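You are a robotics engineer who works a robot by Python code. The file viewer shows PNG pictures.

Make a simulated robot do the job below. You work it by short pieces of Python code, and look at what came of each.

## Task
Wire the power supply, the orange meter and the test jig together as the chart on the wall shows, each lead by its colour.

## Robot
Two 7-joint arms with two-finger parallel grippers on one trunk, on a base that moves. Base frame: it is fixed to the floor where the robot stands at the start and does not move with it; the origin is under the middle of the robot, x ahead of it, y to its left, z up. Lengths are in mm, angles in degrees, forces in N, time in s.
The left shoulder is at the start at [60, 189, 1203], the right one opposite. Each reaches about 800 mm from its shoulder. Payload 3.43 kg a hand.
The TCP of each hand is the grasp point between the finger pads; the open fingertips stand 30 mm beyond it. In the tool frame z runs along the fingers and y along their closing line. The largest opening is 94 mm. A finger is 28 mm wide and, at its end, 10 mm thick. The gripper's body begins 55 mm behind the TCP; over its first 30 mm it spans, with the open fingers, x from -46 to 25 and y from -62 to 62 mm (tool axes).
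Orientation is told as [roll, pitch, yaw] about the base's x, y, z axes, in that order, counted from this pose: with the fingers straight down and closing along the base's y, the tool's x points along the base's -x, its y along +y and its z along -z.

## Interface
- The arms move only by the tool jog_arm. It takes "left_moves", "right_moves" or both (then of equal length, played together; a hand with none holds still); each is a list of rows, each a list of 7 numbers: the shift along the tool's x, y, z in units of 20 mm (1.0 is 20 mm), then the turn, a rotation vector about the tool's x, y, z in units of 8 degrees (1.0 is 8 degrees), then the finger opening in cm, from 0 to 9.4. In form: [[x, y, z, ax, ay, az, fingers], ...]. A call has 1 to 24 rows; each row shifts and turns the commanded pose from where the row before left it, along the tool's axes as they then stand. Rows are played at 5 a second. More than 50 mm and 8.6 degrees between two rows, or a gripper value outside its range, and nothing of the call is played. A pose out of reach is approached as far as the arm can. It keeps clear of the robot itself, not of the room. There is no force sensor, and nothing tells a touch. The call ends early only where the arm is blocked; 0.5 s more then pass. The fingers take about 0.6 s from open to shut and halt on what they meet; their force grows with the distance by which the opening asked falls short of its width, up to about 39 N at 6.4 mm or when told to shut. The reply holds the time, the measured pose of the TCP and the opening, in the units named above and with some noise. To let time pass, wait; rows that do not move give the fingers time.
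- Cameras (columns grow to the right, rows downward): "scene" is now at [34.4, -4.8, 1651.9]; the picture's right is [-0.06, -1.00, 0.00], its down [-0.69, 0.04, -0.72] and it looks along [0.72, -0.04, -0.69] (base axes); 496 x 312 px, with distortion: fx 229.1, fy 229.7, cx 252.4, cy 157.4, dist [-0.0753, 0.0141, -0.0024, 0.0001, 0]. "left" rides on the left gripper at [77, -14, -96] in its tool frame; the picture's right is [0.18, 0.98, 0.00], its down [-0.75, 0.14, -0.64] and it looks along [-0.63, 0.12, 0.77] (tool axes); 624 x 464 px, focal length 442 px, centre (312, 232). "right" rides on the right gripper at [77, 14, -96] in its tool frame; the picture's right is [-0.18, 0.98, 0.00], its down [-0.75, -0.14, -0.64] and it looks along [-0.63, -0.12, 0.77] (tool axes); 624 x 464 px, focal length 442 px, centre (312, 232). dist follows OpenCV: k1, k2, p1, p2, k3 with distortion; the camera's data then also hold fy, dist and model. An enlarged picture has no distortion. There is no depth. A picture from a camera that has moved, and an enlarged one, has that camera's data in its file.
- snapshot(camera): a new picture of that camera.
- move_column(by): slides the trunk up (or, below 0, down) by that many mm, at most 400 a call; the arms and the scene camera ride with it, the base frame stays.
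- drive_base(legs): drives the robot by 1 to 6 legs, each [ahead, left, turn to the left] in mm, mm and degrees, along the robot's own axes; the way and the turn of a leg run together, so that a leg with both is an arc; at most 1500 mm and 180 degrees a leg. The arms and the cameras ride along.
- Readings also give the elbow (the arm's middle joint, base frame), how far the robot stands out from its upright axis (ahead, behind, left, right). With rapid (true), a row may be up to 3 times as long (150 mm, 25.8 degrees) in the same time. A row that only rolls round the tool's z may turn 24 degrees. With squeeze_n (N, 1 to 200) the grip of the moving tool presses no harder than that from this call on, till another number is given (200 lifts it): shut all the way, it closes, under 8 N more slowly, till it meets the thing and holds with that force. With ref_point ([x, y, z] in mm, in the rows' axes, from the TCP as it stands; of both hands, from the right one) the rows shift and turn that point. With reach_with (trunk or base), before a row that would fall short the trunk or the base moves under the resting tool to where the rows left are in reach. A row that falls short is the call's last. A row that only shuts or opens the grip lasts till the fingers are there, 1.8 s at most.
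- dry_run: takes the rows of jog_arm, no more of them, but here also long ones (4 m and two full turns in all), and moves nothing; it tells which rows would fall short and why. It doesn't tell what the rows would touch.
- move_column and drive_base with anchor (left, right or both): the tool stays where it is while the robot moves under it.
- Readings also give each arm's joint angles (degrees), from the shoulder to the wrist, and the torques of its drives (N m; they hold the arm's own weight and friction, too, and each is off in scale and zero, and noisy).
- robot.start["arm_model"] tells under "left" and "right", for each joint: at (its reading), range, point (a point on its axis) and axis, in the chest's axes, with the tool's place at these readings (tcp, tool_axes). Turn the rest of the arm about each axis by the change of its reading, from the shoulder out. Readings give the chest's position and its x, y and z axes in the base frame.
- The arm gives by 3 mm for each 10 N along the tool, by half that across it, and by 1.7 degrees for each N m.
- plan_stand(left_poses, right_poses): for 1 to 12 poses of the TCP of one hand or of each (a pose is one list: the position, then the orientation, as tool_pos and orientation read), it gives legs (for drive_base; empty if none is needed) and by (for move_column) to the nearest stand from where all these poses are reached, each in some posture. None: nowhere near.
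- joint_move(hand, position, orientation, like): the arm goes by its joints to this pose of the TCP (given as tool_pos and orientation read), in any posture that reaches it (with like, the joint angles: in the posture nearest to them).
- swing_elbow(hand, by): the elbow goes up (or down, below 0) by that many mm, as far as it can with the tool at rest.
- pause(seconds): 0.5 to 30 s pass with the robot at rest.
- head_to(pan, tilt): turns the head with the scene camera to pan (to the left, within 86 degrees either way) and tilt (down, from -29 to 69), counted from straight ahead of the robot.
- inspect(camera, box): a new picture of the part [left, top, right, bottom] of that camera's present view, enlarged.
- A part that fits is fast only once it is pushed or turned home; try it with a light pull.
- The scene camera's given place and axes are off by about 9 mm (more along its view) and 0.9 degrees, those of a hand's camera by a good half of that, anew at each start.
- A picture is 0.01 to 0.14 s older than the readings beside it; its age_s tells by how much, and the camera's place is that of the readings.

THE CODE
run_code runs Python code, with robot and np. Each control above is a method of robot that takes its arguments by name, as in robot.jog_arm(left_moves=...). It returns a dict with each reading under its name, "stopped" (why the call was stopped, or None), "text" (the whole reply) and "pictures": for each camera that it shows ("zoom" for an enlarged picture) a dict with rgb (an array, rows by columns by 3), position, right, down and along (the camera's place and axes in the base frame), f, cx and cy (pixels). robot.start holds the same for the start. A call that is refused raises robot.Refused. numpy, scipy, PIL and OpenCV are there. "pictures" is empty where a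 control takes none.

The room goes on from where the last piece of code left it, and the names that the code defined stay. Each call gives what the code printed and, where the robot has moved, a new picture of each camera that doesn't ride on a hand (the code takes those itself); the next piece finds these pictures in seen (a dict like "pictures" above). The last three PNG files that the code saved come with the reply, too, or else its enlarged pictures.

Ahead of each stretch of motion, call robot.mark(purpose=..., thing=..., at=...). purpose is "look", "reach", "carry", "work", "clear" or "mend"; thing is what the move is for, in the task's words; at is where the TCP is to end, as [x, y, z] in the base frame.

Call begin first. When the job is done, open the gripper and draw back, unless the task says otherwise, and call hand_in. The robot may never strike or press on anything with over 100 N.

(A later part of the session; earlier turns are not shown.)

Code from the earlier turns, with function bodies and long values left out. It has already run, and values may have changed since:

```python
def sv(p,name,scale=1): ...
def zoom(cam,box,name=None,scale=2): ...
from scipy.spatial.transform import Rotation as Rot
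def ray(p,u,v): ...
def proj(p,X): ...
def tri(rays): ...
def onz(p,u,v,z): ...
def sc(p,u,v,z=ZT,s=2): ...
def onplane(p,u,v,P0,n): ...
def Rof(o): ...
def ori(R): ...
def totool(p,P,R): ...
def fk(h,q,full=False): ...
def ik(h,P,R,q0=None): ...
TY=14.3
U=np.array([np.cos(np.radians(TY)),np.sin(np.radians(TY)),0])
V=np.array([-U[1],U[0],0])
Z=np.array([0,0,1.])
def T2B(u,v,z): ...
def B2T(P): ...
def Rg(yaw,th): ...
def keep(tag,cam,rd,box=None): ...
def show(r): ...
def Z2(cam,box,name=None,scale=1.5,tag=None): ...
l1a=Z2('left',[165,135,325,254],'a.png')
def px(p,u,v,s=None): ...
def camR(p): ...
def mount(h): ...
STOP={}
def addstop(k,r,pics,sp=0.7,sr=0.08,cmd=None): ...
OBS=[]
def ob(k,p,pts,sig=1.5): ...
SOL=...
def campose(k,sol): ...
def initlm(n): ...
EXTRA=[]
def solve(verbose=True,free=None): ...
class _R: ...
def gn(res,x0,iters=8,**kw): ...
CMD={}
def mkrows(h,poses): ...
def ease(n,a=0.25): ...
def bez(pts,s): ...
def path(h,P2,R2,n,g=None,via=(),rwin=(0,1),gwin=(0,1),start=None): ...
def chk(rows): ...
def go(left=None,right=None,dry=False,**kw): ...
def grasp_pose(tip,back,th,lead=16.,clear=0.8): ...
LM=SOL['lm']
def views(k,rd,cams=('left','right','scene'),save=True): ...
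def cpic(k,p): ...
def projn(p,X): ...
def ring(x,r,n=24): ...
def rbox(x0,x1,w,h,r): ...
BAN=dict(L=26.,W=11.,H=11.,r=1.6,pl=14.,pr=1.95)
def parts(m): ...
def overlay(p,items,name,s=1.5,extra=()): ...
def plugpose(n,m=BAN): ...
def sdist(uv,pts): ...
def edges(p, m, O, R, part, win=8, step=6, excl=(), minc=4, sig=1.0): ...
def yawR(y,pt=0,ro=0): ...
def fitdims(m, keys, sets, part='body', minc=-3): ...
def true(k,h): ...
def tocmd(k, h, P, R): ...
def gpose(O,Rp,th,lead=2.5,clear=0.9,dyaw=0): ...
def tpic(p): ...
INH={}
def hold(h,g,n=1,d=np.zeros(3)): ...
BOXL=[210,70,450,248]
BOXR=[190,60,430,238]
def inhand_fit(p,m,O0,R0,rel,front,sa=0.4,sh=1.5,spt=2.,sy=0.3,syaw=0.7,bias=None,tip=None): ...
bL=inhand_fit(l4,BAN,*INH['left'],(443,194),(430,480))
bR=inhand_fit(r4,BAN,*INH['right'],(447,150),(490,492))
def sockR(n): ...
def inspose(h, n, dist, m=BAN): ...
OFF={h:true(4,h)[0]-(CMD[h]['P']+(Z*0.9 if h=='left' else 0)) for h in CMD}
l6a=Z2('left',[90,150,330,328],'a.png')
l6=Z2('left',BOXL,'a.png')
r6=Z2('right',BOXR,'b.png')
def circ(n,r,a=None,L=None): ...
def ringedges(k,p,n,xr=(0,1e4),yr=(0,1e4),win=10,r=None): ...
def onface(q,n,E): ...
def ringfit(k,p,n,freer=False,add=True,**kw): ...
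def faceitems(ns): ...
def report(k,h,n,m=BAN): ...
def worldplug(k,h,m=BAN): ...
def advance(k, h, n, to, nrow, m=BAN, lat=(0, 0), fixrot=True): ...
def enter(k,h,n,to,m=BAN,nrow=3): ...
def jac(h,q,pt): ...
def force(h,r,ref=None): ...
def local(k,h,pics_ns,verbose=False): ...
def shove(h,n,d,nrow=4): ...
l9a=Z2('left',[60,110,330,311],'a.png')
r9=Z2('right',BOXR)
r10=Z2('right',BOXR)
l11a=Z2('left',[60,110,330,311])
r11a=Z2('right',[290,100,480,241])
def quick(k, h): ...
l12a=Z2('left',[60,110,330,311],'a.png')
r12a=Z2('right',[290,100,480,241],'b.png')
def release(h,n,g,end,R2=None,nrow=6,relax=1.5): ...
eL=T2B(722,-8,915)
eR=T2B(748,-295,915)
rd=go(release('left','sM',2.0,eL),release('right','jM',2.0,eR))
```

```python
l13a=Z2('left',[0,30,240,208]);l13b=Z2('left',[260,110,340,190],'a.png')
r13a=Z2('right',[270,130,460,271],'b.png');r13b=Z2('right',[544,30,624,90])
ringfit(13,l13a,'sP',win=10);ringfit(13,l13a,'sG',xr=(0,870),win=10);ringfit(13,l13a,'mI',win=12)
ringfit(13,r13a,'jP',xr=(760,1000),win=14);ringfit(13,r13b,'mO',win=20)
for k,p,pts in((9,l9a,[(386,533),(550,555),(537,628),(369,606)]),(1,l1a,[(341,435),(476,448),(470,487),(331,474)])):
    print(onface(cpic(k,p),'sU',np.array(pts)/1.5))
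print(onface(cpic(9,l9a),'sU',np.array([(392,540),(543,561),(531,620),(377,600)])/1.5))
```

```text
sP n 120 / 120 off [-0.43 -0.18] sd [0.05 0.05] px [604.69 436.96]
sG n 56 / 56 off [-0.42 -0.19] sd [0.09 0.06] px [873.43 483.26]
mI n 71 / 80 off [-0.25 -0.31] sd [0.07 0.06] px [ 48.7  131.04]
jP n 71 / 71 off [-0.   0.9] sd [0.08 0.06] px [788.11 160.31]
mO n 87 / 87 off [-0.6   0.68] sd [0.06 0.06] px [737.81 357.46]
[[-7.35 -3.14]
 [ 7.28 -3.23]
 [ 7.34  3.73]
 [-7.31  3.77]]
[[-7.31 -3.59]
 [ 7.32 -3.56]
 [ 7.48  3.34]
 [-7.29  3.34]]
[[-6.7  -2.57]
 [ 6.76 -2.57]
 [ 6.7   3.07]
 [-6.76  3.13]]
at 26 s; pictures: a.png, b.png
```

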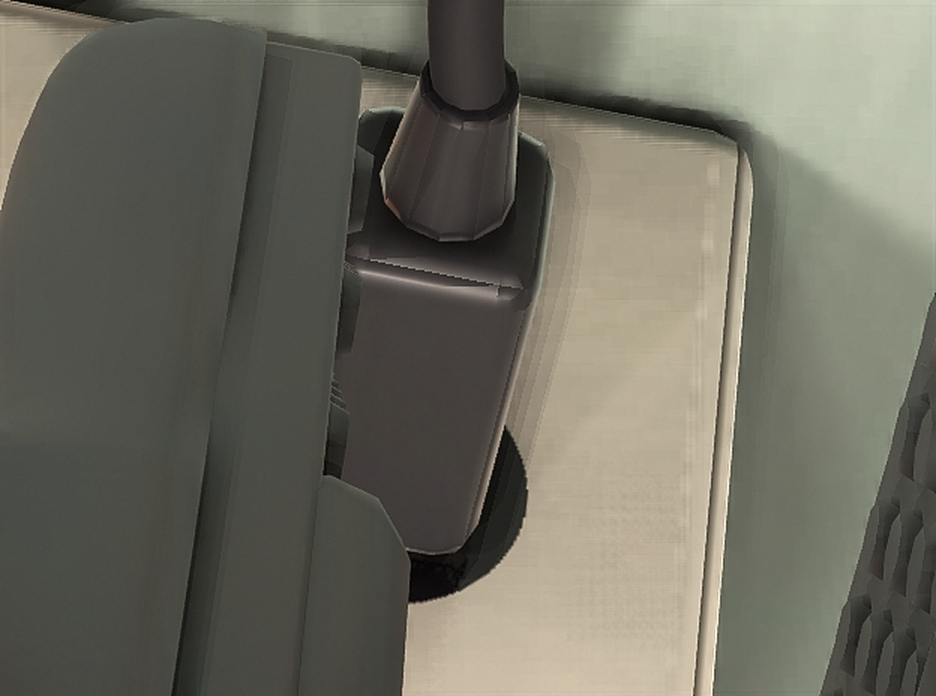

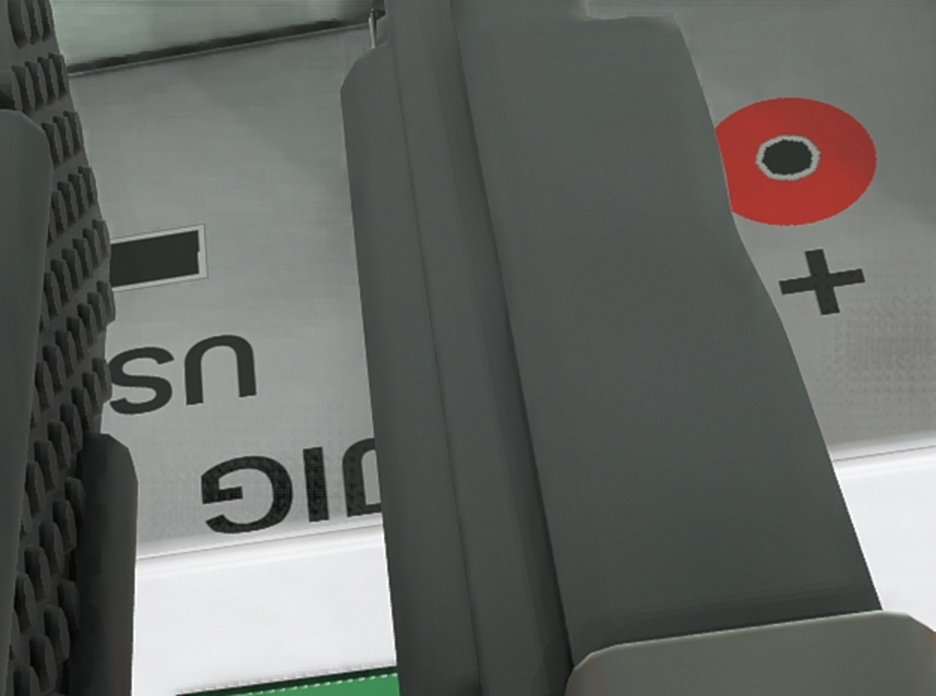

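```python
import inspect as _i, time
def obo(k,p,n,pts,sig=1.5):
    for off,(u,v) in pts:
        OBS.append(dict(k=(k,p['cam']),n=n,off=sockR(n)@np.array(off,float),xy=np.array([(u/p['s']-p['cx'])/p['f'],(v/p['s']-p['cy'])/p['f']]),sig=sig/p['s']/p['f']))
def UC(y,z): return (-0.3,7.3*y,3.5*z)
OBS[:]=[o for o in OBS if o['k'][0] not in(11,12) and not(o['n']=='sU' and o['k'][1]=='left')]
obo(13,r13a,'jU',[(UC(1,-1),(204.5,224)),(UC(1,1),(208,277))])
obo(9,r9,'jU',[(UC(-1,-1),(108,503)),(UC(-1,1),(106,560))]);obo(10,r10,'jU',[(UC(-1,-1),(100,486)),(UC(-1,1),(97,543))])
obo(9,l9a,'sU',[(UC(-1,-1),(386,533)),(UC(1,-1),(550,555)),(UC(1,1),(537,628)),(UC(-1,1),(369,606))])
obo(1,l1a,'sU',[(UC(-1,-1),(341,435)),(UC(1,-1),(476,448)),(UC(1,1),(470,487)),(UC(-1,1),(331,474))])
obo(6,l6a,'sU',[(UC(-1,-1),(347,535)),(UC(-1,1),(331,606))])
def obX(o,s,P,R):
    n=o['n']
    if n[0]=='f':
        f=s['fin'];return P+R@np.array([f[0]*(1 if n[3]=='+' else -1),(STOP[o['k']]['gap']/2+f[1])*(1 if n[2]=='+' else -1),f[2]])
    return s['lm'][n]+o.get('off',0)
def solve(verbose=True):
    keys=sorted({o['k'] for o in OBS},key=str);lms=sorted({o['n'] for o in OBS if o['n'][0]!='f'})
    for n in lms:
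        if n not in SOL['lm']: SOL['lm'][n]=initlm(n)
    cams=['left','right','scene'];nk=len(keys)
    x0=np.concatenate([SOL['cal'][c] for c in cams]+[SOL['fin'],SOL['zt']]+[SOL['pose'].get(k,np.zeros(6)) for k in keys]+[SOL['lm'][n] for n in lms])
    def unpack(x):
        s={'cal':{c:x[6*i:6*i+6] for i,c in enumerate(cams)},'fin':x[18:21],'zt':x[21:25]};i=25
        s['pose']={k:x[i+6*j:i+6*j+6] for j,k in enumerate(keys)};i+=6*nk
        s['lm']={n:x[i+3*j:i+3*j+3] for j,n in enumerate(lms)};return s
    ki=np.array([keys.index(o['k']) for o in OBS]);isf=np.array([o['n'][0]=='f' for o in OBS]);li=np.array([0 if o['n'][0]=='f' else lms.index(o['n']) for o in OBS])
    offs=np.array([o.get('off',np.zeros(3)) for o in OBS]);xy=np.array([o['xy'] for o in OBS]);sg=np.array([np.ones(2)*o['sig'] for o in OBS])
    fs_=np.array([[1 if o['n'][3]=='+' else -1,1 if o['n'][2]=='+' else -1,STOP[o['k']]['gap']/2] if o['n'][0]=='f' else [0,0,0] for o in OBS])
    ci=np.array([cams.index(k[1]) for k in keys]);P0=np.array([STOP[k]['P'] for k in keys]);R0=np.array([STOP[k]['R'] for k in keys])
    mt=np.array([mount('left')[0],mount('right')[0],np.zeros(3)]);mR=np.array([mount('left')[1],mount('right')[1],np.eye(3)])
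    ps=np.array([[STOP[k]['sp']]*3+[STOP[k]['sr']]*3 for k in keys]);cs=np.array([[3.5]*3+[.5]*3]*2+[[7]*3+[.9]*3])
    def res(x,det=False):
        s=unpack(x);cal=x[:18].reshape(3,6);d=x[25:25+6*nk].reshape(nk,6);Lx=x[25+6*nk:].reshape(-1,3);f=s['fin']
        P=P0+d[:,:3];R=Rot.from_rotvec(np.radians(d[:,3:])).as_matrix()@R0
        C=P+np.einsum('kij,kj->ki',R,(mt+cal[:,:3])[ci]);Rc=R@(mR@Rot.from_rotvec(np.radians(cal[:,3:])).as_matrix())[ci]
        Xf=P[ki]+np.einsum('kij,kj->ki',R[ki],np.c_[f[0]*fs_[:,0],(fs_[:,2]+f[1])*fs_[:,1],np.full(len(ki),f[2])])
        X=np.where(isf[:,None],Xf,Lx[li]+offs);dd=np.einsum('kji,kj->ki',Rc[ki],X-C[ki]);e=(dd[:,:2]/dd[:,2:]-xy)/sg
        if det: return e
        out=[e.ravel(),(cal/cs).ravel(),(f-[13.7,2,29.7])/[0.5,1.5,0.4],(s['zt']-[822,30,5.5,4.5])/[30,1,0.15,0.2],(d/ps).ravel()]
        zt=s['zt'];L=s['lm']
        out.append([(L[n][2]-zt[0]-zt[2])/0.2 for n in lms if n[0] in 'KRY' and len(n)==3]+[(L[n][2]-zt[0]-zt[3])/0.2 for n in lms if n[0]=='B' and len(n)==3]+[(L[n][2]-zt[0]-zt[1])/0.1 for n in('sM','sG','sP','mI','mV','mO','jP','jM','jU')])
        for a,b,c in(('sM','sG','sP'),('mI','mV','mO'),('jP','jM','jU')): out.append((L[a]+L[c]-2*L[b])/0.1)
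        out.append((L['sU']-L['sG'])[:2]/0.15)
        for e in EXTRA: out.append(np.atleast_1d(e(s)))
        return np.concatenate(out)
    r=gn(res,x0)
    s=unpack(r.x);SOL['cal']=s['cal'];SOL['fin']=s['fin'];SOL['zt']=s['zt'];SOL['pose'].update(s['pose']);SOL['lm'].update(s['lm'])
    sd=unpack(np.sqrt(np.diag(np.linalg.inv(r.jac.T@r.jac))))
    if verbose:
        print('cost',r.cost,len(r.fun)-len(x0))
        for c in cams[:2]: print(c,s['cal'][c],sd['cal'][c])
        print('fin',s['fin'],'zt',s['zt'],sd['zt'])
        for n in lms:
            if verbose is True or n in verbose: print(n,B2T(s['lm'][n]),sd['lm'][n])
    for o,e in zip(OBS,res(r.x,True)):
        if np.abs(e).max()>3: print('  out',o['k'],o['n'],e)
    return s
t0=time.time();s=solve(['sM','sP','sU','mI','mO','jP','jM','jU','RLt','RRt']);print(time.time()-t0)
INH['left']=inhand_fit(l6,BAN,*INH['left'],(452,212),(414,496.5),bias=bL,spt=0.3,sa=0.3,sh=0.5)
INH['right']=inhand_fit(r6,BAN,*INH['right'],(451,149),(490,489.5),bias=bR,spt=0.3,sa=0.3,sh=0.5)
for k in(7,8,9,10): report(k,'left','sM');report(k,'right','jM')
overlay(cpic(13,l13b),[(BAN,LM['sM'],sockR('sM'))],'a.png',extra=faceitems(['sM']))
```

```text
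cost 115.98127409886784 318
left [-5.68 -0.44  4.57  0.17  0.19 -0.43] [0.37 0.34 0.53 0.14 0.13 0.08]
right [-7.85 -3.   -0.46 -0.64  0.26  0.03] [0.39 0.38 0.54 0.14 0.14 0.1 ]
fin [13.89  0.88 29.55] zt [820.08  30.03   5.53   4.45] [0.52 0.47 0.14 0.17]
RLt [671.34  53.44 825.63] [0.41 0.41 0.53]
RRt [ 684.81 -398.23  825.57] [0.44 0.41 0.54]
jM [ 815.43 -280.12  850.11] [0.41 0.25 0.48]
jP [ 814.54 -248.12  850.1 ] [0.41 0.25 0.48]
jU [ 816.31 -312.09  850.11] [0.44 0.26 0.48]
mI [ 769.89 -120.87  850.08] [0.4  0.27 0.48]
mO [ 771.72 -184.9   850.12] [0.38 0.27 0.48]
sM [797.57  -6.28 850.12] [0.42 0.29 0.48]
sP [802.16 -70.17 850.12] [0.39 0.27 0.48]
sU [799.82 -38.25 888.15] [0.39 0.27 0.47]
1.0223305225372314
  shift [-0.02 -0.03  0.08 -0.    0.07] res [ 0.02  0.21  0.29 -0.06  0.17  0.23  0.05  0.18]
  shift [ 0.   -0.02  0.03 -0.   -0.01] res [ 0.12 -0.03  0.    0.    0.07 -0.02 -0.34  0.26]
left sM tip (along,left,up) [-1.27  0.07 -0.03] yaw,pitch,roll [ 0.19  0.01 -0.21]
right jM tip (along,left,up) [-1.49 -0.17 -1.02] yaw,pitch,roll [-0.2  -0.12  0.13]
left sM tip (along,left,up) [ 3.69 -0.34  0.3 ] yaw,pitch,roll [ 0.05  0.03 -0.33]
right jM tip (along,left,up) [ 3.29  0.11 -0.69] yaw,pitch,roll [-0.06 -0.51  0.19]
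left sM tip (along,left,up) [10.16 -0.24  0.55] yaw,pitch,roll [ 0.31 -0.08 -0.11]
right jM tip (along,left,up) [12.4   0.12 -0.88] yaw,pitch,roll [-0.08 -0.55  0.11]
left sM tip (along,left,up) [13.45 -0.23  0.54] yaw,pitch,roll [ 0.16 -0.22 -0.13]
right jM tip (along,left,up) [14.73  0.07 -0.85] yaw,pitch,roll [-0.16 -1.01 -0.01]
at 26 s; pictures: a.png
```

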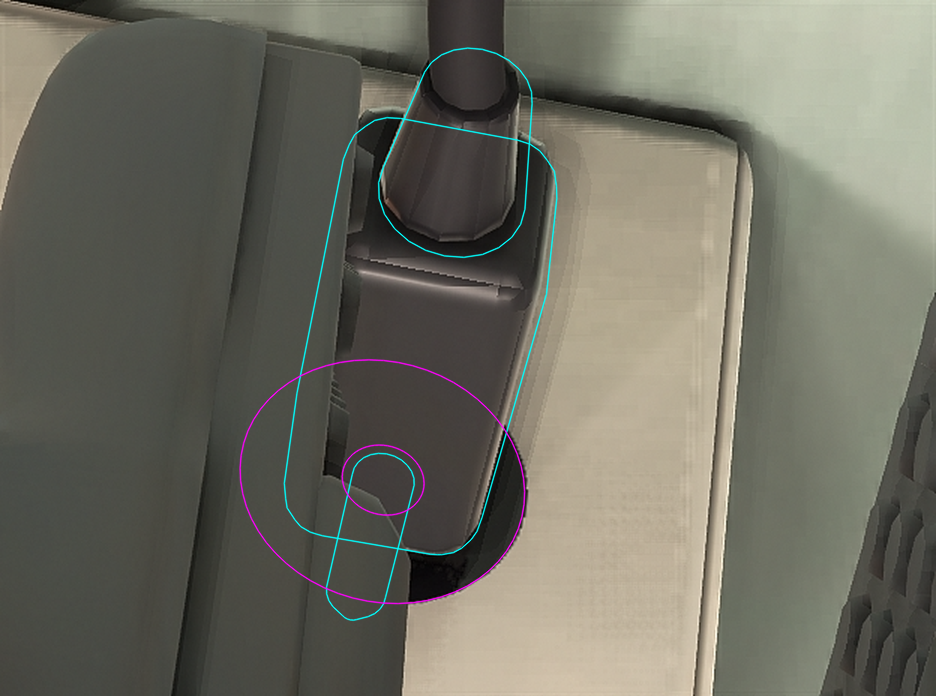

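```python
def updOFF(k):
    for h in CMD:
        if (k,h) in STOP: OFF[h]=0.5*OFF[h]+0.5*(true(k,h)[0]-CMD[h]['P'])
    print('OFF',{h:B2T(OFF[h]) for h in OFF})
updOFF(13)
gL=gpose(*plugpose('RL'),25);gR=gpose(*plugpose('RR'),15)
gL=(gL[0]+U*0.7,gL[1])
print(B2T(gL[0]),ori(gL[1]),B2T(gR[0]),ori(gR[1]))
aL=gL[0]+Z*28-OFF['left'];aR=gR[0]+Z*28-OFF['right']
pl=path('left',aL,gL[1],15,via=[aL+Z*30],rwin=(0,0.97));pr=path('right',aR,gR[1],15,via=[aR+Z*30],rwin=(0,0.97))
print(chk(mkrows('left',pl)),chk(mkrows('right',pr)))
pl=path('left',aL,gL[1],16,via=[aL+Z*30],rwin=(0,0.97));pr=path('right',aR,gR[1],16,via=[aR+Z*30],rwin=(0,0.97))
r=go(pl,pr,dry=True)
if 'every row' in r['text']:
    robot.mark(purpose='reach',thing='red lead',at=gL[0].round(1).tolist())
    rd=go(pl,pr)
    V14=views(14,rd)
    s14=Z2('scene',[172,150,302,232],'s.png',2)
```

```text
OFF {'left': array([-1.28, -0.22,  2.61]), 'right': array([-1.77, -0.58,  2.29])}
[673.48  11.46 854.08] [  0.   -25.   106.27] [ 683.85 -360.25  853.58] [  0.   -15.   -74.25]
(np.float64(7.32632135249335), np.float64(8.047228638978764)) (np.float64(12.685248322362476), np.float64(8.239094217400357))
[(np.float64(6.979205183973315), np.float64(7.544294362867875)), (np.float64(11.991215056031646), np.float64(7.724180186401661))]
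every row is in reach
left [672.7    9.13 881.5 ] [0.2, -24.9, 106.0] 20.1 [-12.3, 37.1, 29.9, 82.6, -36.6, 43.2, 134.1]
right [ 683.32 -359.73  881.4 ] [-0.3, -15.0, -73.8] 20.0 [-7.9, 34.2, 32.3, 80.8, -25.2, 37.0, 116.7]
t 29.1 stopped None chest [240.9, -118.5, 1127.0]
  meas-cmd left [-2.07 -2.55  2.02] [-0.15  0.15 -0.18]
  meas-cmd right [-2.3  -0.05  2.11] [-0.08  0.28  0.37]
at 29 s; pictures: scene, l.png, r.png, s.png
```

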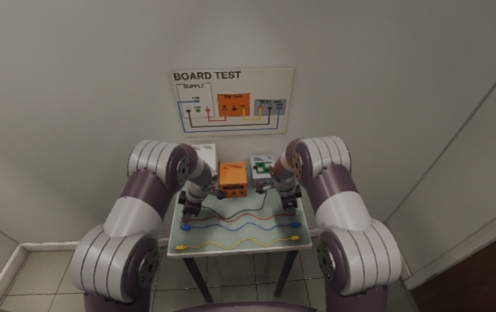

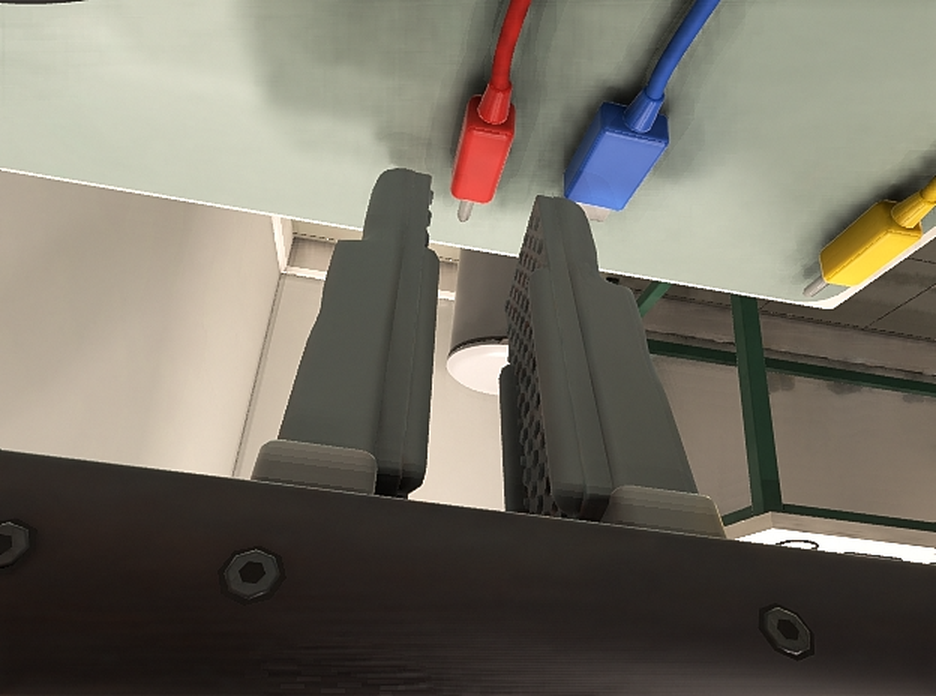

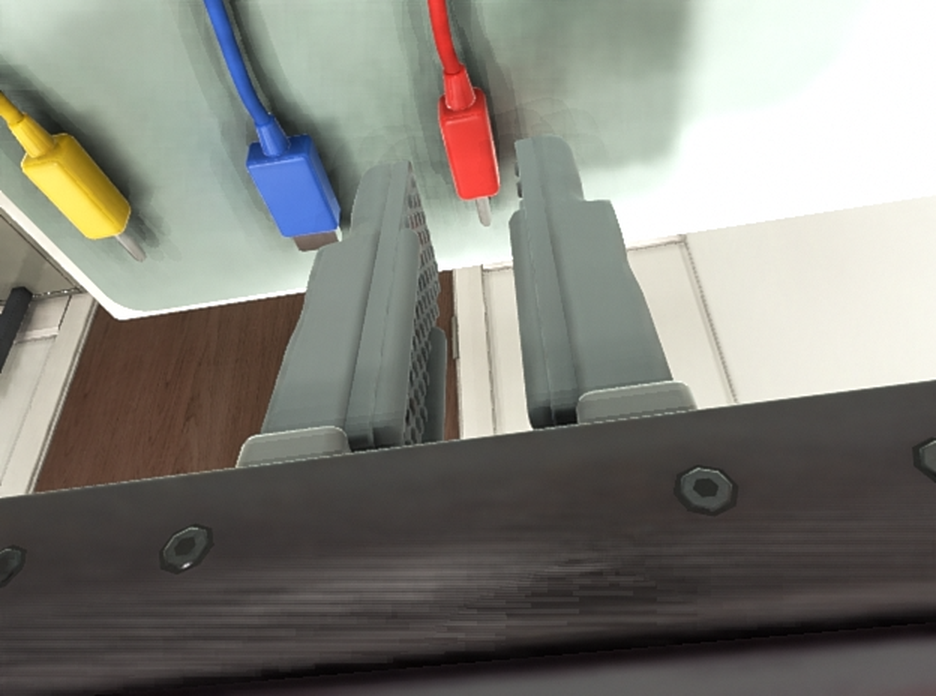

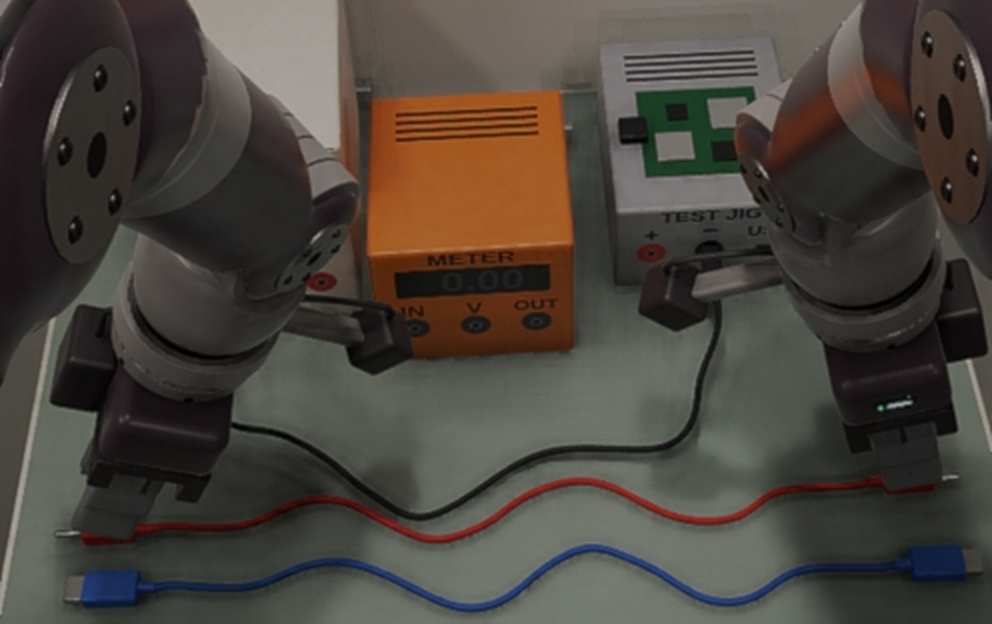

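```python
l14a=Z2('left',[280,35,460,169],'a.png');l14b=Z2('left',[514,115,624,205],'b.png');r14a=Z2('right',[150,30,360,186],'c.png')
```

```text
at 29 s; pictures: a.png, b.png, c.png
```

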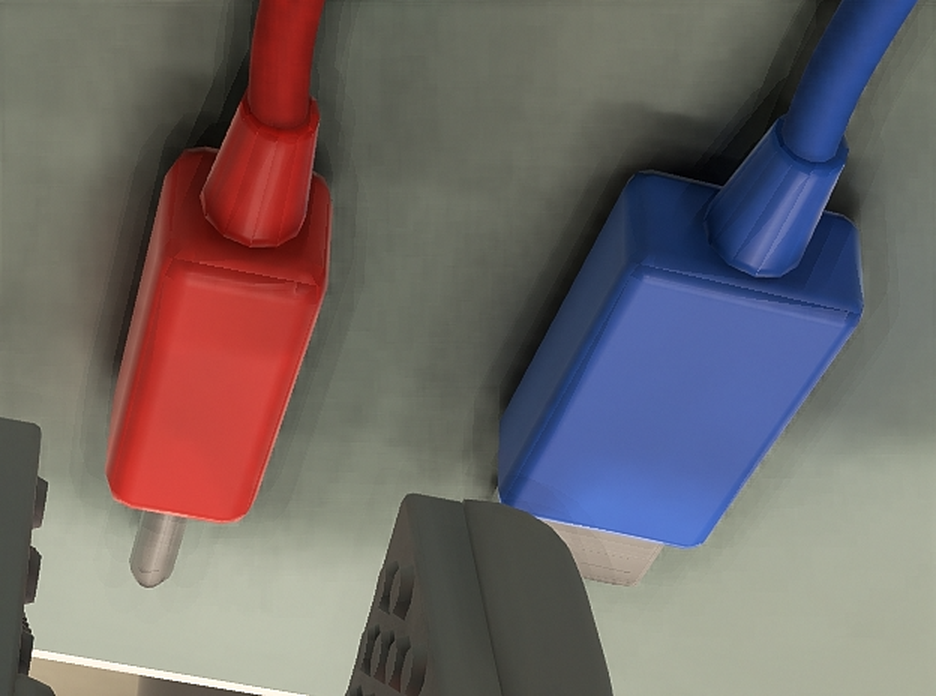

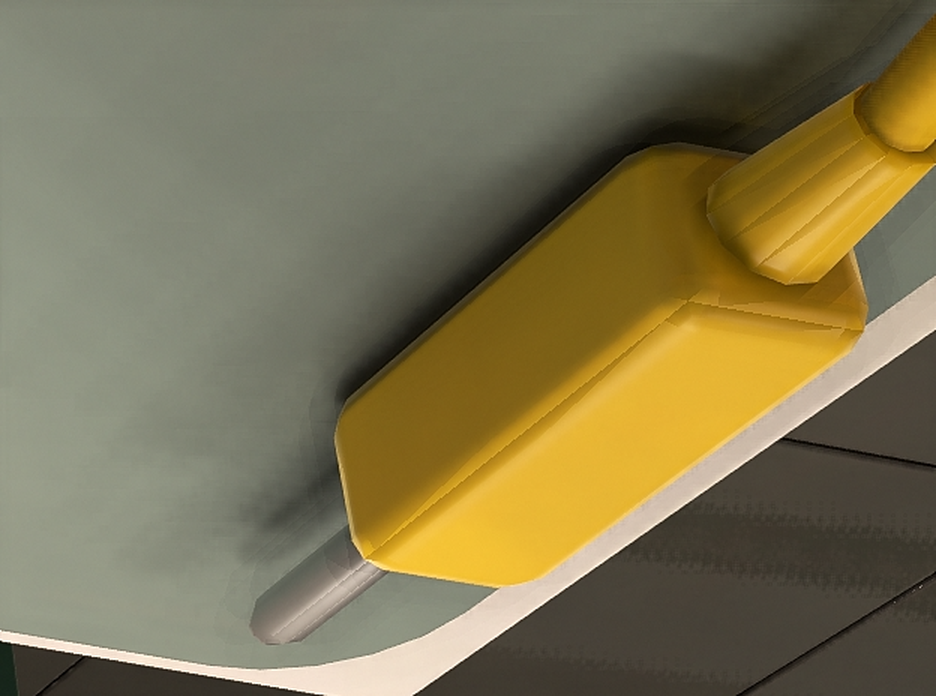

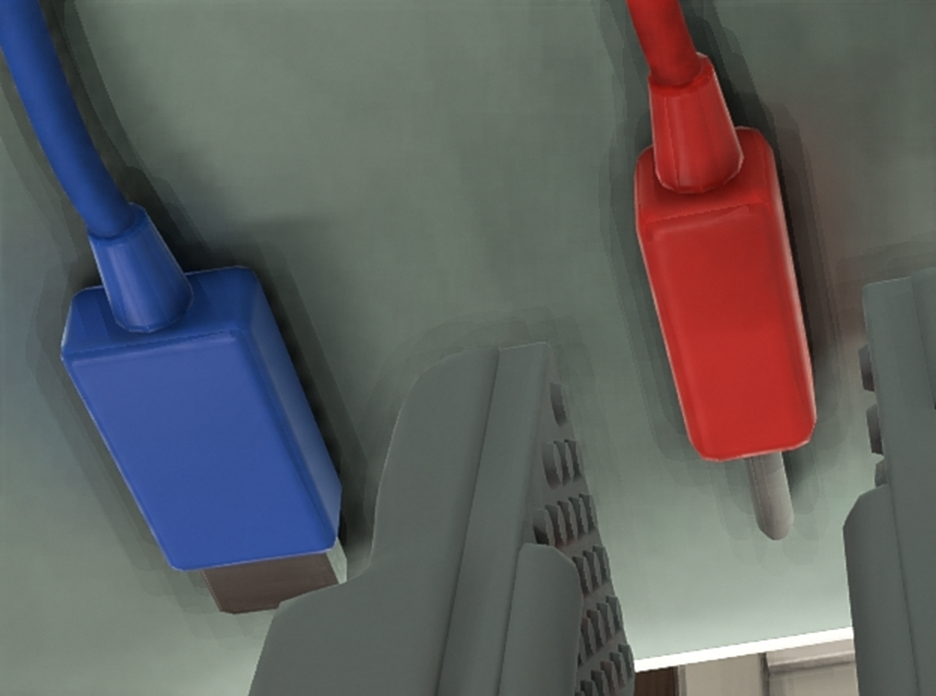

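```python
r14b=Z2('right',[0,65,150,177],'a.png')
```

```text
at 29 s; pictures: a.png
```

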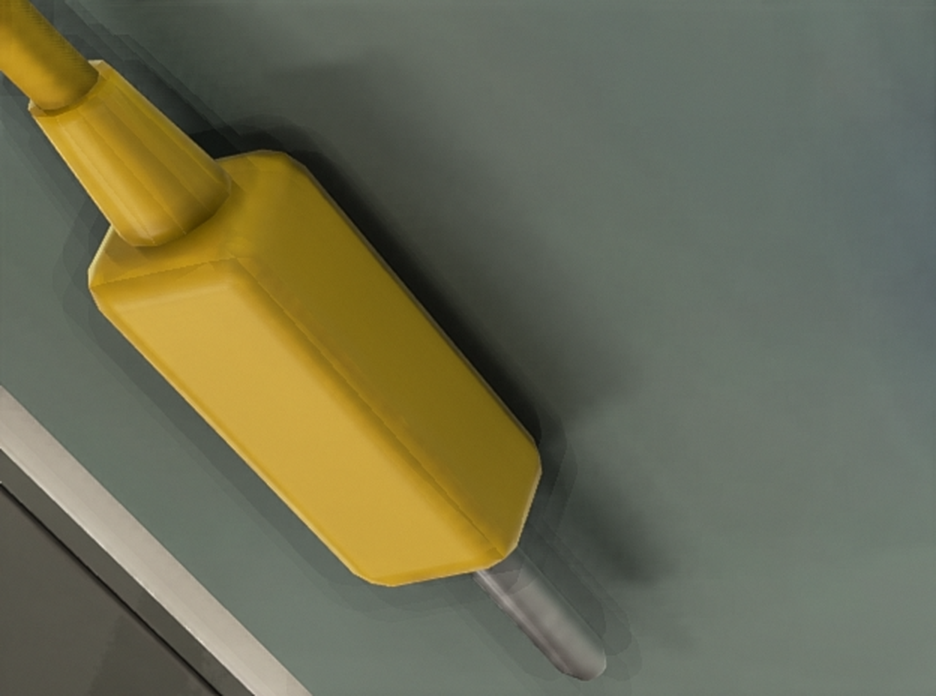

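```python
ob(14,l14a,{'RLt':(149,582),'RLb':(282,110),'BLb':(813,140),'fl-+':(41,425),'fl++':(407,493)},3)
ob(14,l14b,dict(YLt=(268,630),YLb=(897,121)),6)
ob(14,r14a,{'RRt':(778,536),'RRb':(679,70),'BRb':(116,222),'fr-+':(547,342),'fr++':(863,286)},3)
ob(14,r14b,dict(YRt=(594,674),YRb=(66,87)),4)
s=solve(['RLt','RLb','BLb','RRt','RRb'])
gL=gpose(*plugpose('RL'),25);gR=gpose(*plugpose('RR'),15);gL=(gL[0]+U*0.8,gL[1])
for h,g in(('left',gL),('right',gR)): print(h,B2T(true(14,h)[0]),ori(true(14,h)[1]),B2T(g[0]),ori(g[1]))
cl=tocmd(14,'left',*gL);cr=tocmd(14,'right',*gR)
robot.mark(purpose='reach',thing='red lead',at=gL[0].round(1).tolist())
rd=go(path('left',*cl,6,via=[cl[0]+Z*16],rwin=(0,0.5)),path('right',*cr,6,via=[cr[0]+Z*16],rwin=(0,0.5)))
V15=views(15,rd,save=False)
l15=Z2('left',BOXL,'a.png');r15=Z2('right',BOXR,'b.png');l15b=Z2('left',[404,90,624,290]);r15b=Z2('right',[0,70,240,290]);sv(V15['left'],'c.png',1.5)
```

```text
cost 126.69256043900103 346
left [-5.71 -0.48  4.66  0.15  0.2  -0.44] [0.34 0.31 0.49 0.13 0.12 0.07]
right [-7.95 -2.9  -0.3  -0.65  0.23  0.01] [0.36 0.35 0.5  0.13 0.13 0.09]
fin [13.88  0.8  29.51] zt [820.19  29.86   5.53   4.45] [0.48 0.44 0.14 0.16]
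BLb [641.75  -0.07 824.61] [0.35 0.36 0.49]
RLb [672.91   5.43 825.66] [0.33 0.35 0.49]
RLt [671.29  53.34 825.75] [0.35 0.39 0.49]
RRb [ 683.53 -350.27  825.74] [0.35 0.34 0.5 ]
RRt [ 684.82 -398.25  825.68] [0.38 0.39 0.5 ]
left [673.87  10.08 881.31] [  0.2  -24.89 105.94] [673.51  11.35 854.19] [  0.   -25.   106.23]
right [ 684.18 -359.32  881.01] [ -0.26 -14.96 -73.81] [ 683.8  -360.28  853.69] [  0.   -15.   -74.17]
left [673.03  12.86 855.2 ] [-0.2, -24.9, 106.6] 20.1 [-12.0, 40.1, 31.5, 80.6, -38.8, 40.8, 137.1]
right [ 681.91 -360.81  853.1 ] [0.2, -15.0, -74.5] 20.0 [-7.6, 37.2, 34.2, 79.1, -27.5, 33.9, 119.7]
t 30.6 stopped None chest [241.1, -118.5, 1127.0]
  meas-cmd left [-1.38 -0.09  2.84] [-0.2  -0.06  0.04]
  meas-cmd right [-3.33 -0.17  1.13] [0.02 0.07 0.09]
at 31 s; pictures: scene, a.png, b.png, c.png
```

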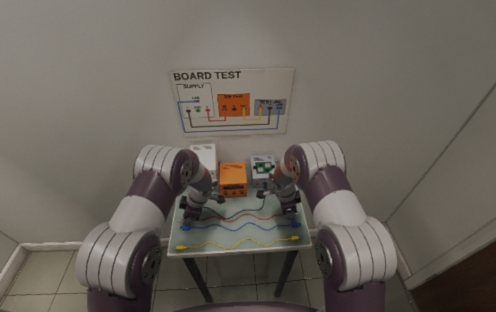

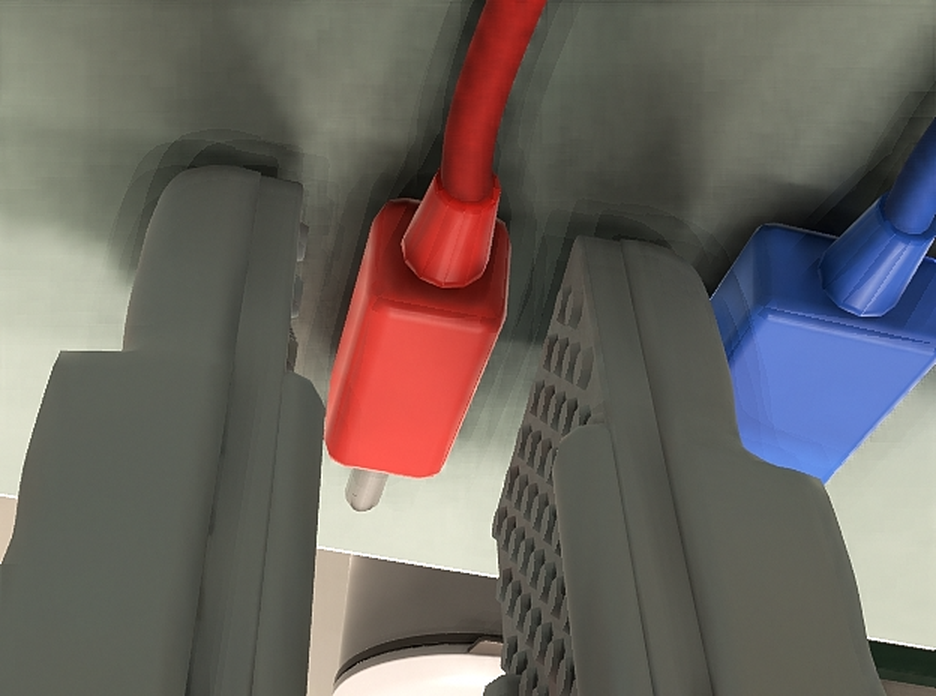

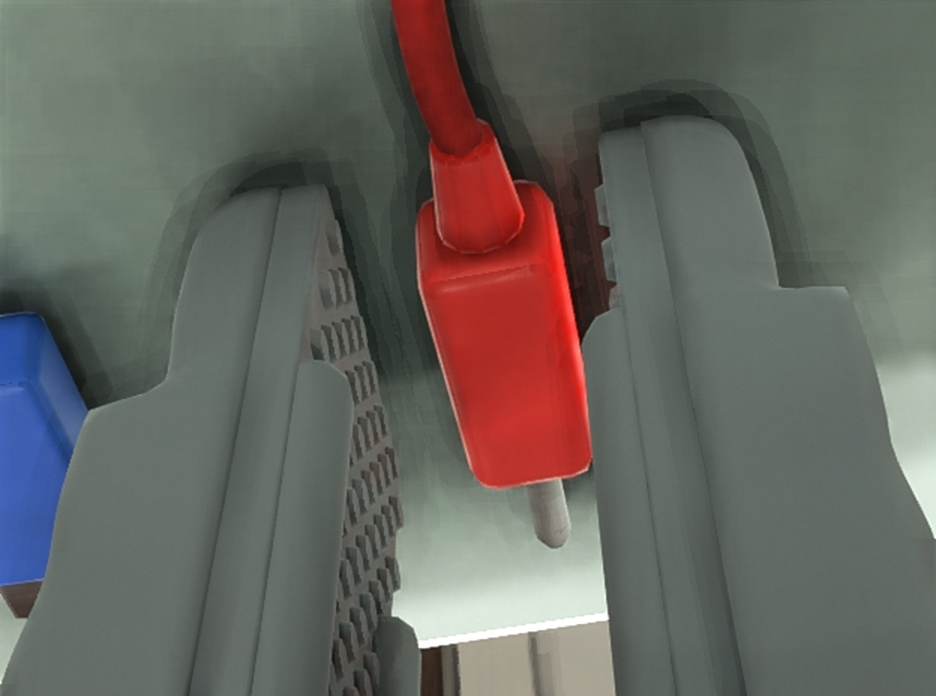

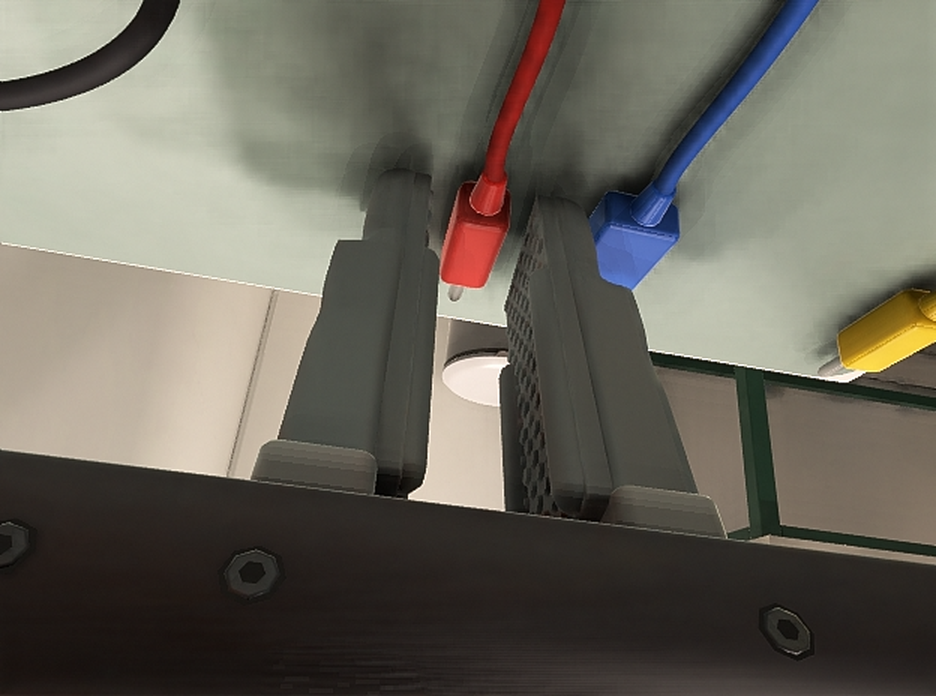

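```python
l15b=Z2('left',[524,180,624,260],'a.png');r15b=Z2('right',[0,90,230,260],'b.png')
```

```text
at 31 s; pictures: a.png, b.png
```

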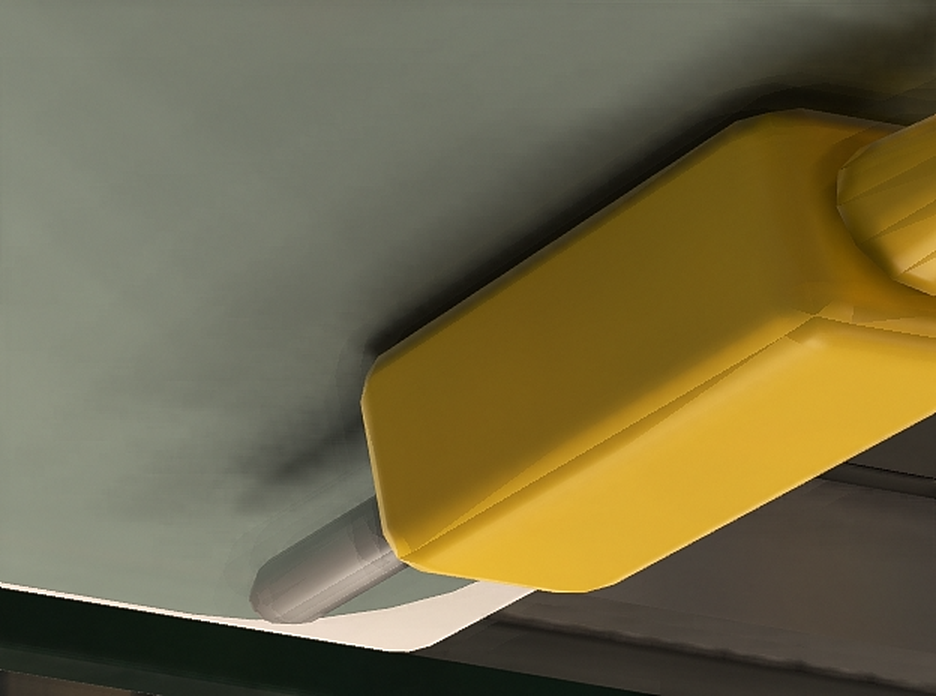

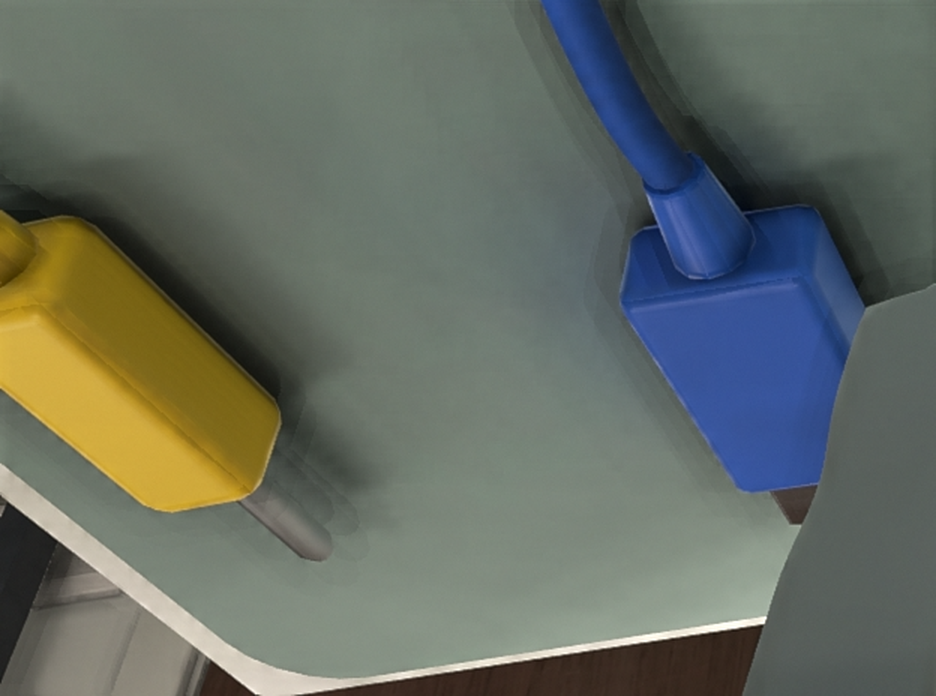

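```python
ob(15,l15,{'RLt':(361,505),'RLb':(468,186),'BLb':(908,215),'fl-+':(302,183),'fl++':(574,236)},2.5)
ob(15,l15b,dict(YLt=(268,604)),6)
ob(15,r15,{'RRt':(555,544),'RRb':(461,137),'fr-+':(325,185),'fr++':(600,132)},2.5)
ob(15,r15b,dict(YRt=(323,556),BRb=(674,174)),3)
s=solve(False)
for h,n,p,nm in(('left','RL',l15,'a.png'),('right','RR',r15,'b.png')):
    P,R=true(15,h);O,Rp=plugpose(n);INH[h]=(R.T@(O-P),R.T@Rp)
    print(h,B2T(P),'corner z',(P+R@[14,0,30])[2]-SOL['zt'][0],'front corner',Rp.T@(P+R@[-14,0,30]-O),'in hand',INH[h][0],INH[h][1][:,0])
bL=inhand_fit(l15,BAN,*INH['left'],(468,186),(415,475));bR=inhand_fit(r15,BAN,*INH['right'],(461,137),(500,487));print(bL,bR)
TQREF={h:np.array(rd[h+'_joint torques']) for h in CMD}
robot.mark(purpose='reach',thing='red lead',at=gL[0].round(1).tolist())
rd=go(hold('left',1.4)+hold('left',0,2),hold('right',1.4)+hold('right',0,2))
V16=views(16,rd,save=False)
l16=Z2('left',BOXL,'a.png');r16=Z2('right',BOXR,'b.png')
```

```text
left [673.3   12.53 855.22] corner z 1.848357281976746 front corner [-1.38 -0.62  8.15] in hand [-11.82   0.65  37.97] [-0.91 -0.    0.42]
right [ 682.73 -361.36  853.37] corner z 0.5100318524830527 front corner [-1.38 -0.99  2.21] in hand [-14.76   0.99  32.49] [-0.97  0.    0.26]
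[ 0.29 -0.96 -2.12] [0.49 1.15 1.15]
left [673.01  12.76 855.4 ] [-0.1, -24.9, 106.6] 9.7 [-12.0, 40.2, 31.4, 80.6, -38.6, 40.9, 136.9]
right [ 681.79 -360.88  853.4 ] [0.1, -14.9, -74.5] 9.9 [-7.6, 37.3, 34.1, 79.1, -27.3, 34.0, 119.5]
t 31.8 stopped None chest [240.9, -118.5, 1127.0]
  meas-cmd left [-1.4  -0.19  3.04] [-0.23  0.03  0.08]
  meas-cmd right [-3.45 -0.24  1.43] [0.09 0.19 0.07]
at 32 s; pictures: scene, a.png, b.png
```

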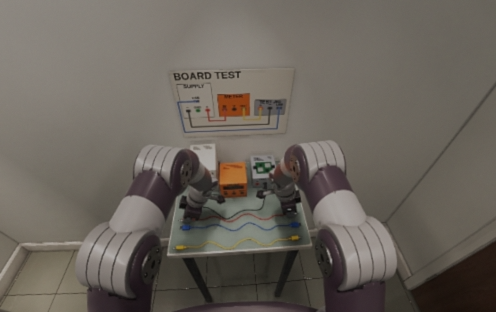

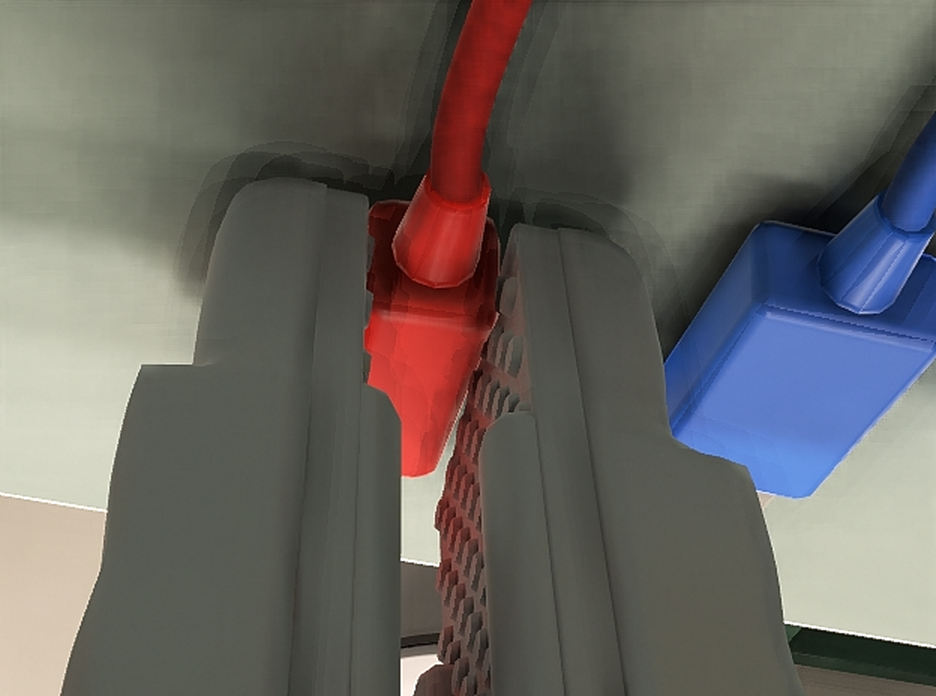

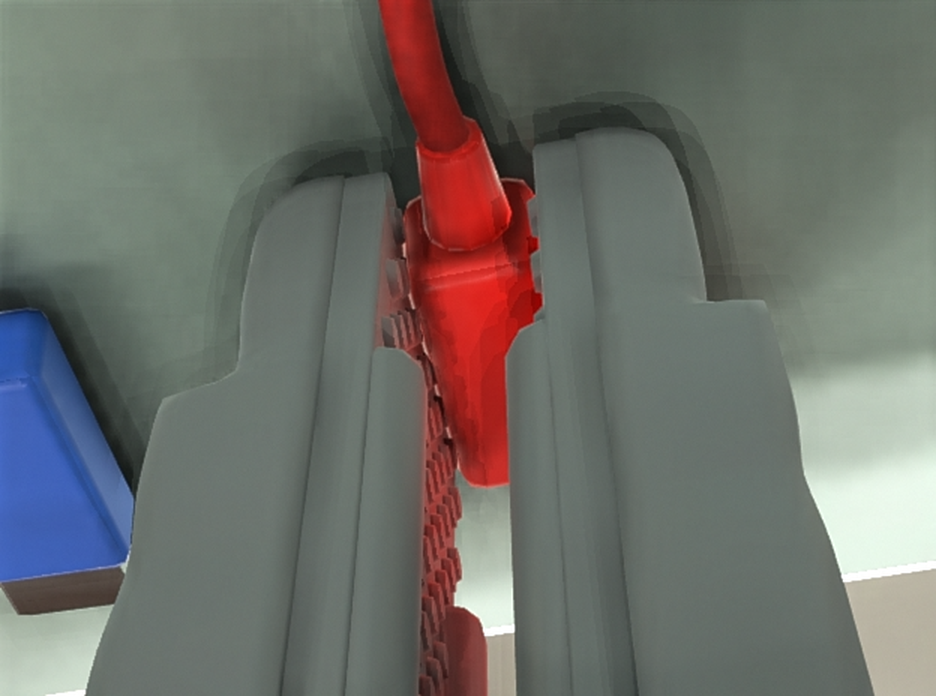

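```python
INH['left']=inhand_fit(l16,BAN,*INH['left'],(458,188),(414,476),bias=bL,spt=0.3,sa=0.3,sh=0.5)
INH['right']=inhand_fit(r16,BAN,*INH['right'],(448,135),(492,486),bias=bR,spt=0.3,sa=0.3,sh=0.5)
print(INH['left'][0],INH['right'][0])
updOFF(15)
iL=inspose('left','sP',12);iR=inspose('right','mI',12)
aL=iL[0]-OFF['left'];wR=T2B(700,-245,892)
print(B2T(iL[0]),ori(iL[1]),B2T(iR[0]),ori(iR[1]))
pl=path('left',aL,iL[1],17,via=[CMD['left']['P']+Z*75,aL-U*30+Z*35],rwin=(0.06,0.97));pr=path('right',wR,iR[1],17,via=[CMD['right']['P']+Z*60,wR-V*40+Z*10],rwin=(0.06,0.97))
for p in pl[::2]: print(B2T(p[0]),ori(p[1])[2]-TY)
r=go(pl,pr,dry=True)
if 'every row' in r['text'] and max(chk(mkrows('left',pl))[1],chk(mkrows('right',pr))[1])<8.5:
    robot.mark(purpose='carry',thing='red lead',at=iL[0].round(1).tolist())
    rd=go(pl,pr)
    V17=views(17,rd)
    s17=Z2('scene',[172,160,302,242],'s.png',2)
```

```text
shift [ 0.09 -0.62  0.14  0.13 -0.14] res [-0.03 -0.4  -0.35  0.29  0.28 -0.46  0.2  -0.2 ]
  shift [-0.14 -0.99 -0.18 -0.13  0.11] res [ 0.1   0.36  0.25 -0.48 -0.36  0.35 -0.09  0.11]
[-11.95   0.02  37.88] [-14.58  -0.01  32.63]
OFF {'left': array([-1.2 , -0.32,  2.73]), 'right': array([-2.14, -0.65,  1.85])}
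[749.5  -73.98 879.29] [  0.   -25.07  18.42] [ 721.53 -122.33  877.79] [  0.   -14.86  15.96]
[674.42  12.93 854.42] 92.26497685868175
[675.33  11.26 869.21] 90.0329685811563
[680.75   1.72 890.07] 76.23558444905436
[691.21 -15.36 902.57] 61.04056403852262
[704.97 -35.44 905.71] 45.84547842658448
[720.58 -54.53 901.14] 30.651496027485425
[736.54 -68.56 890.57] 15.515552150079305
[747.31 -73.32 880.35] 4.793759077626653
[750.69 -73.67 876.55] 4.124821832838219
[(np.float64(12.616024635359587), np.float64(7.5892192361533475)), (np.float64(12.177642469706525), np.float64(7.800197905591882))]
every row is in reach
left [749.08 -74.22 877.6 ] [0.0, -25.1, 18.4] 9.7 [-13.4, 36.4, 29.1, 87.2, -67.3, 8.1, 83.3]
right [ 699.79 -244.52  894.2 ] [0.2, -14.7, 15.8] 9.9 [-17.0, 33.9, 23.7, 94.1, -14.6, 14.3, 28.9]
t 35.7 stopped None chest [240.9, -118.3, 1127.0]
  meas-cmd left [-1.62 -0.56  1.05] [ 0.01 -0.03 -0.02]
  meas-cmd right [-0.21  0.48  2.2 ] [ 0.14  0.21 -0.11]
at 36 s; pictures: scene, l.png, r.png, s.png
```

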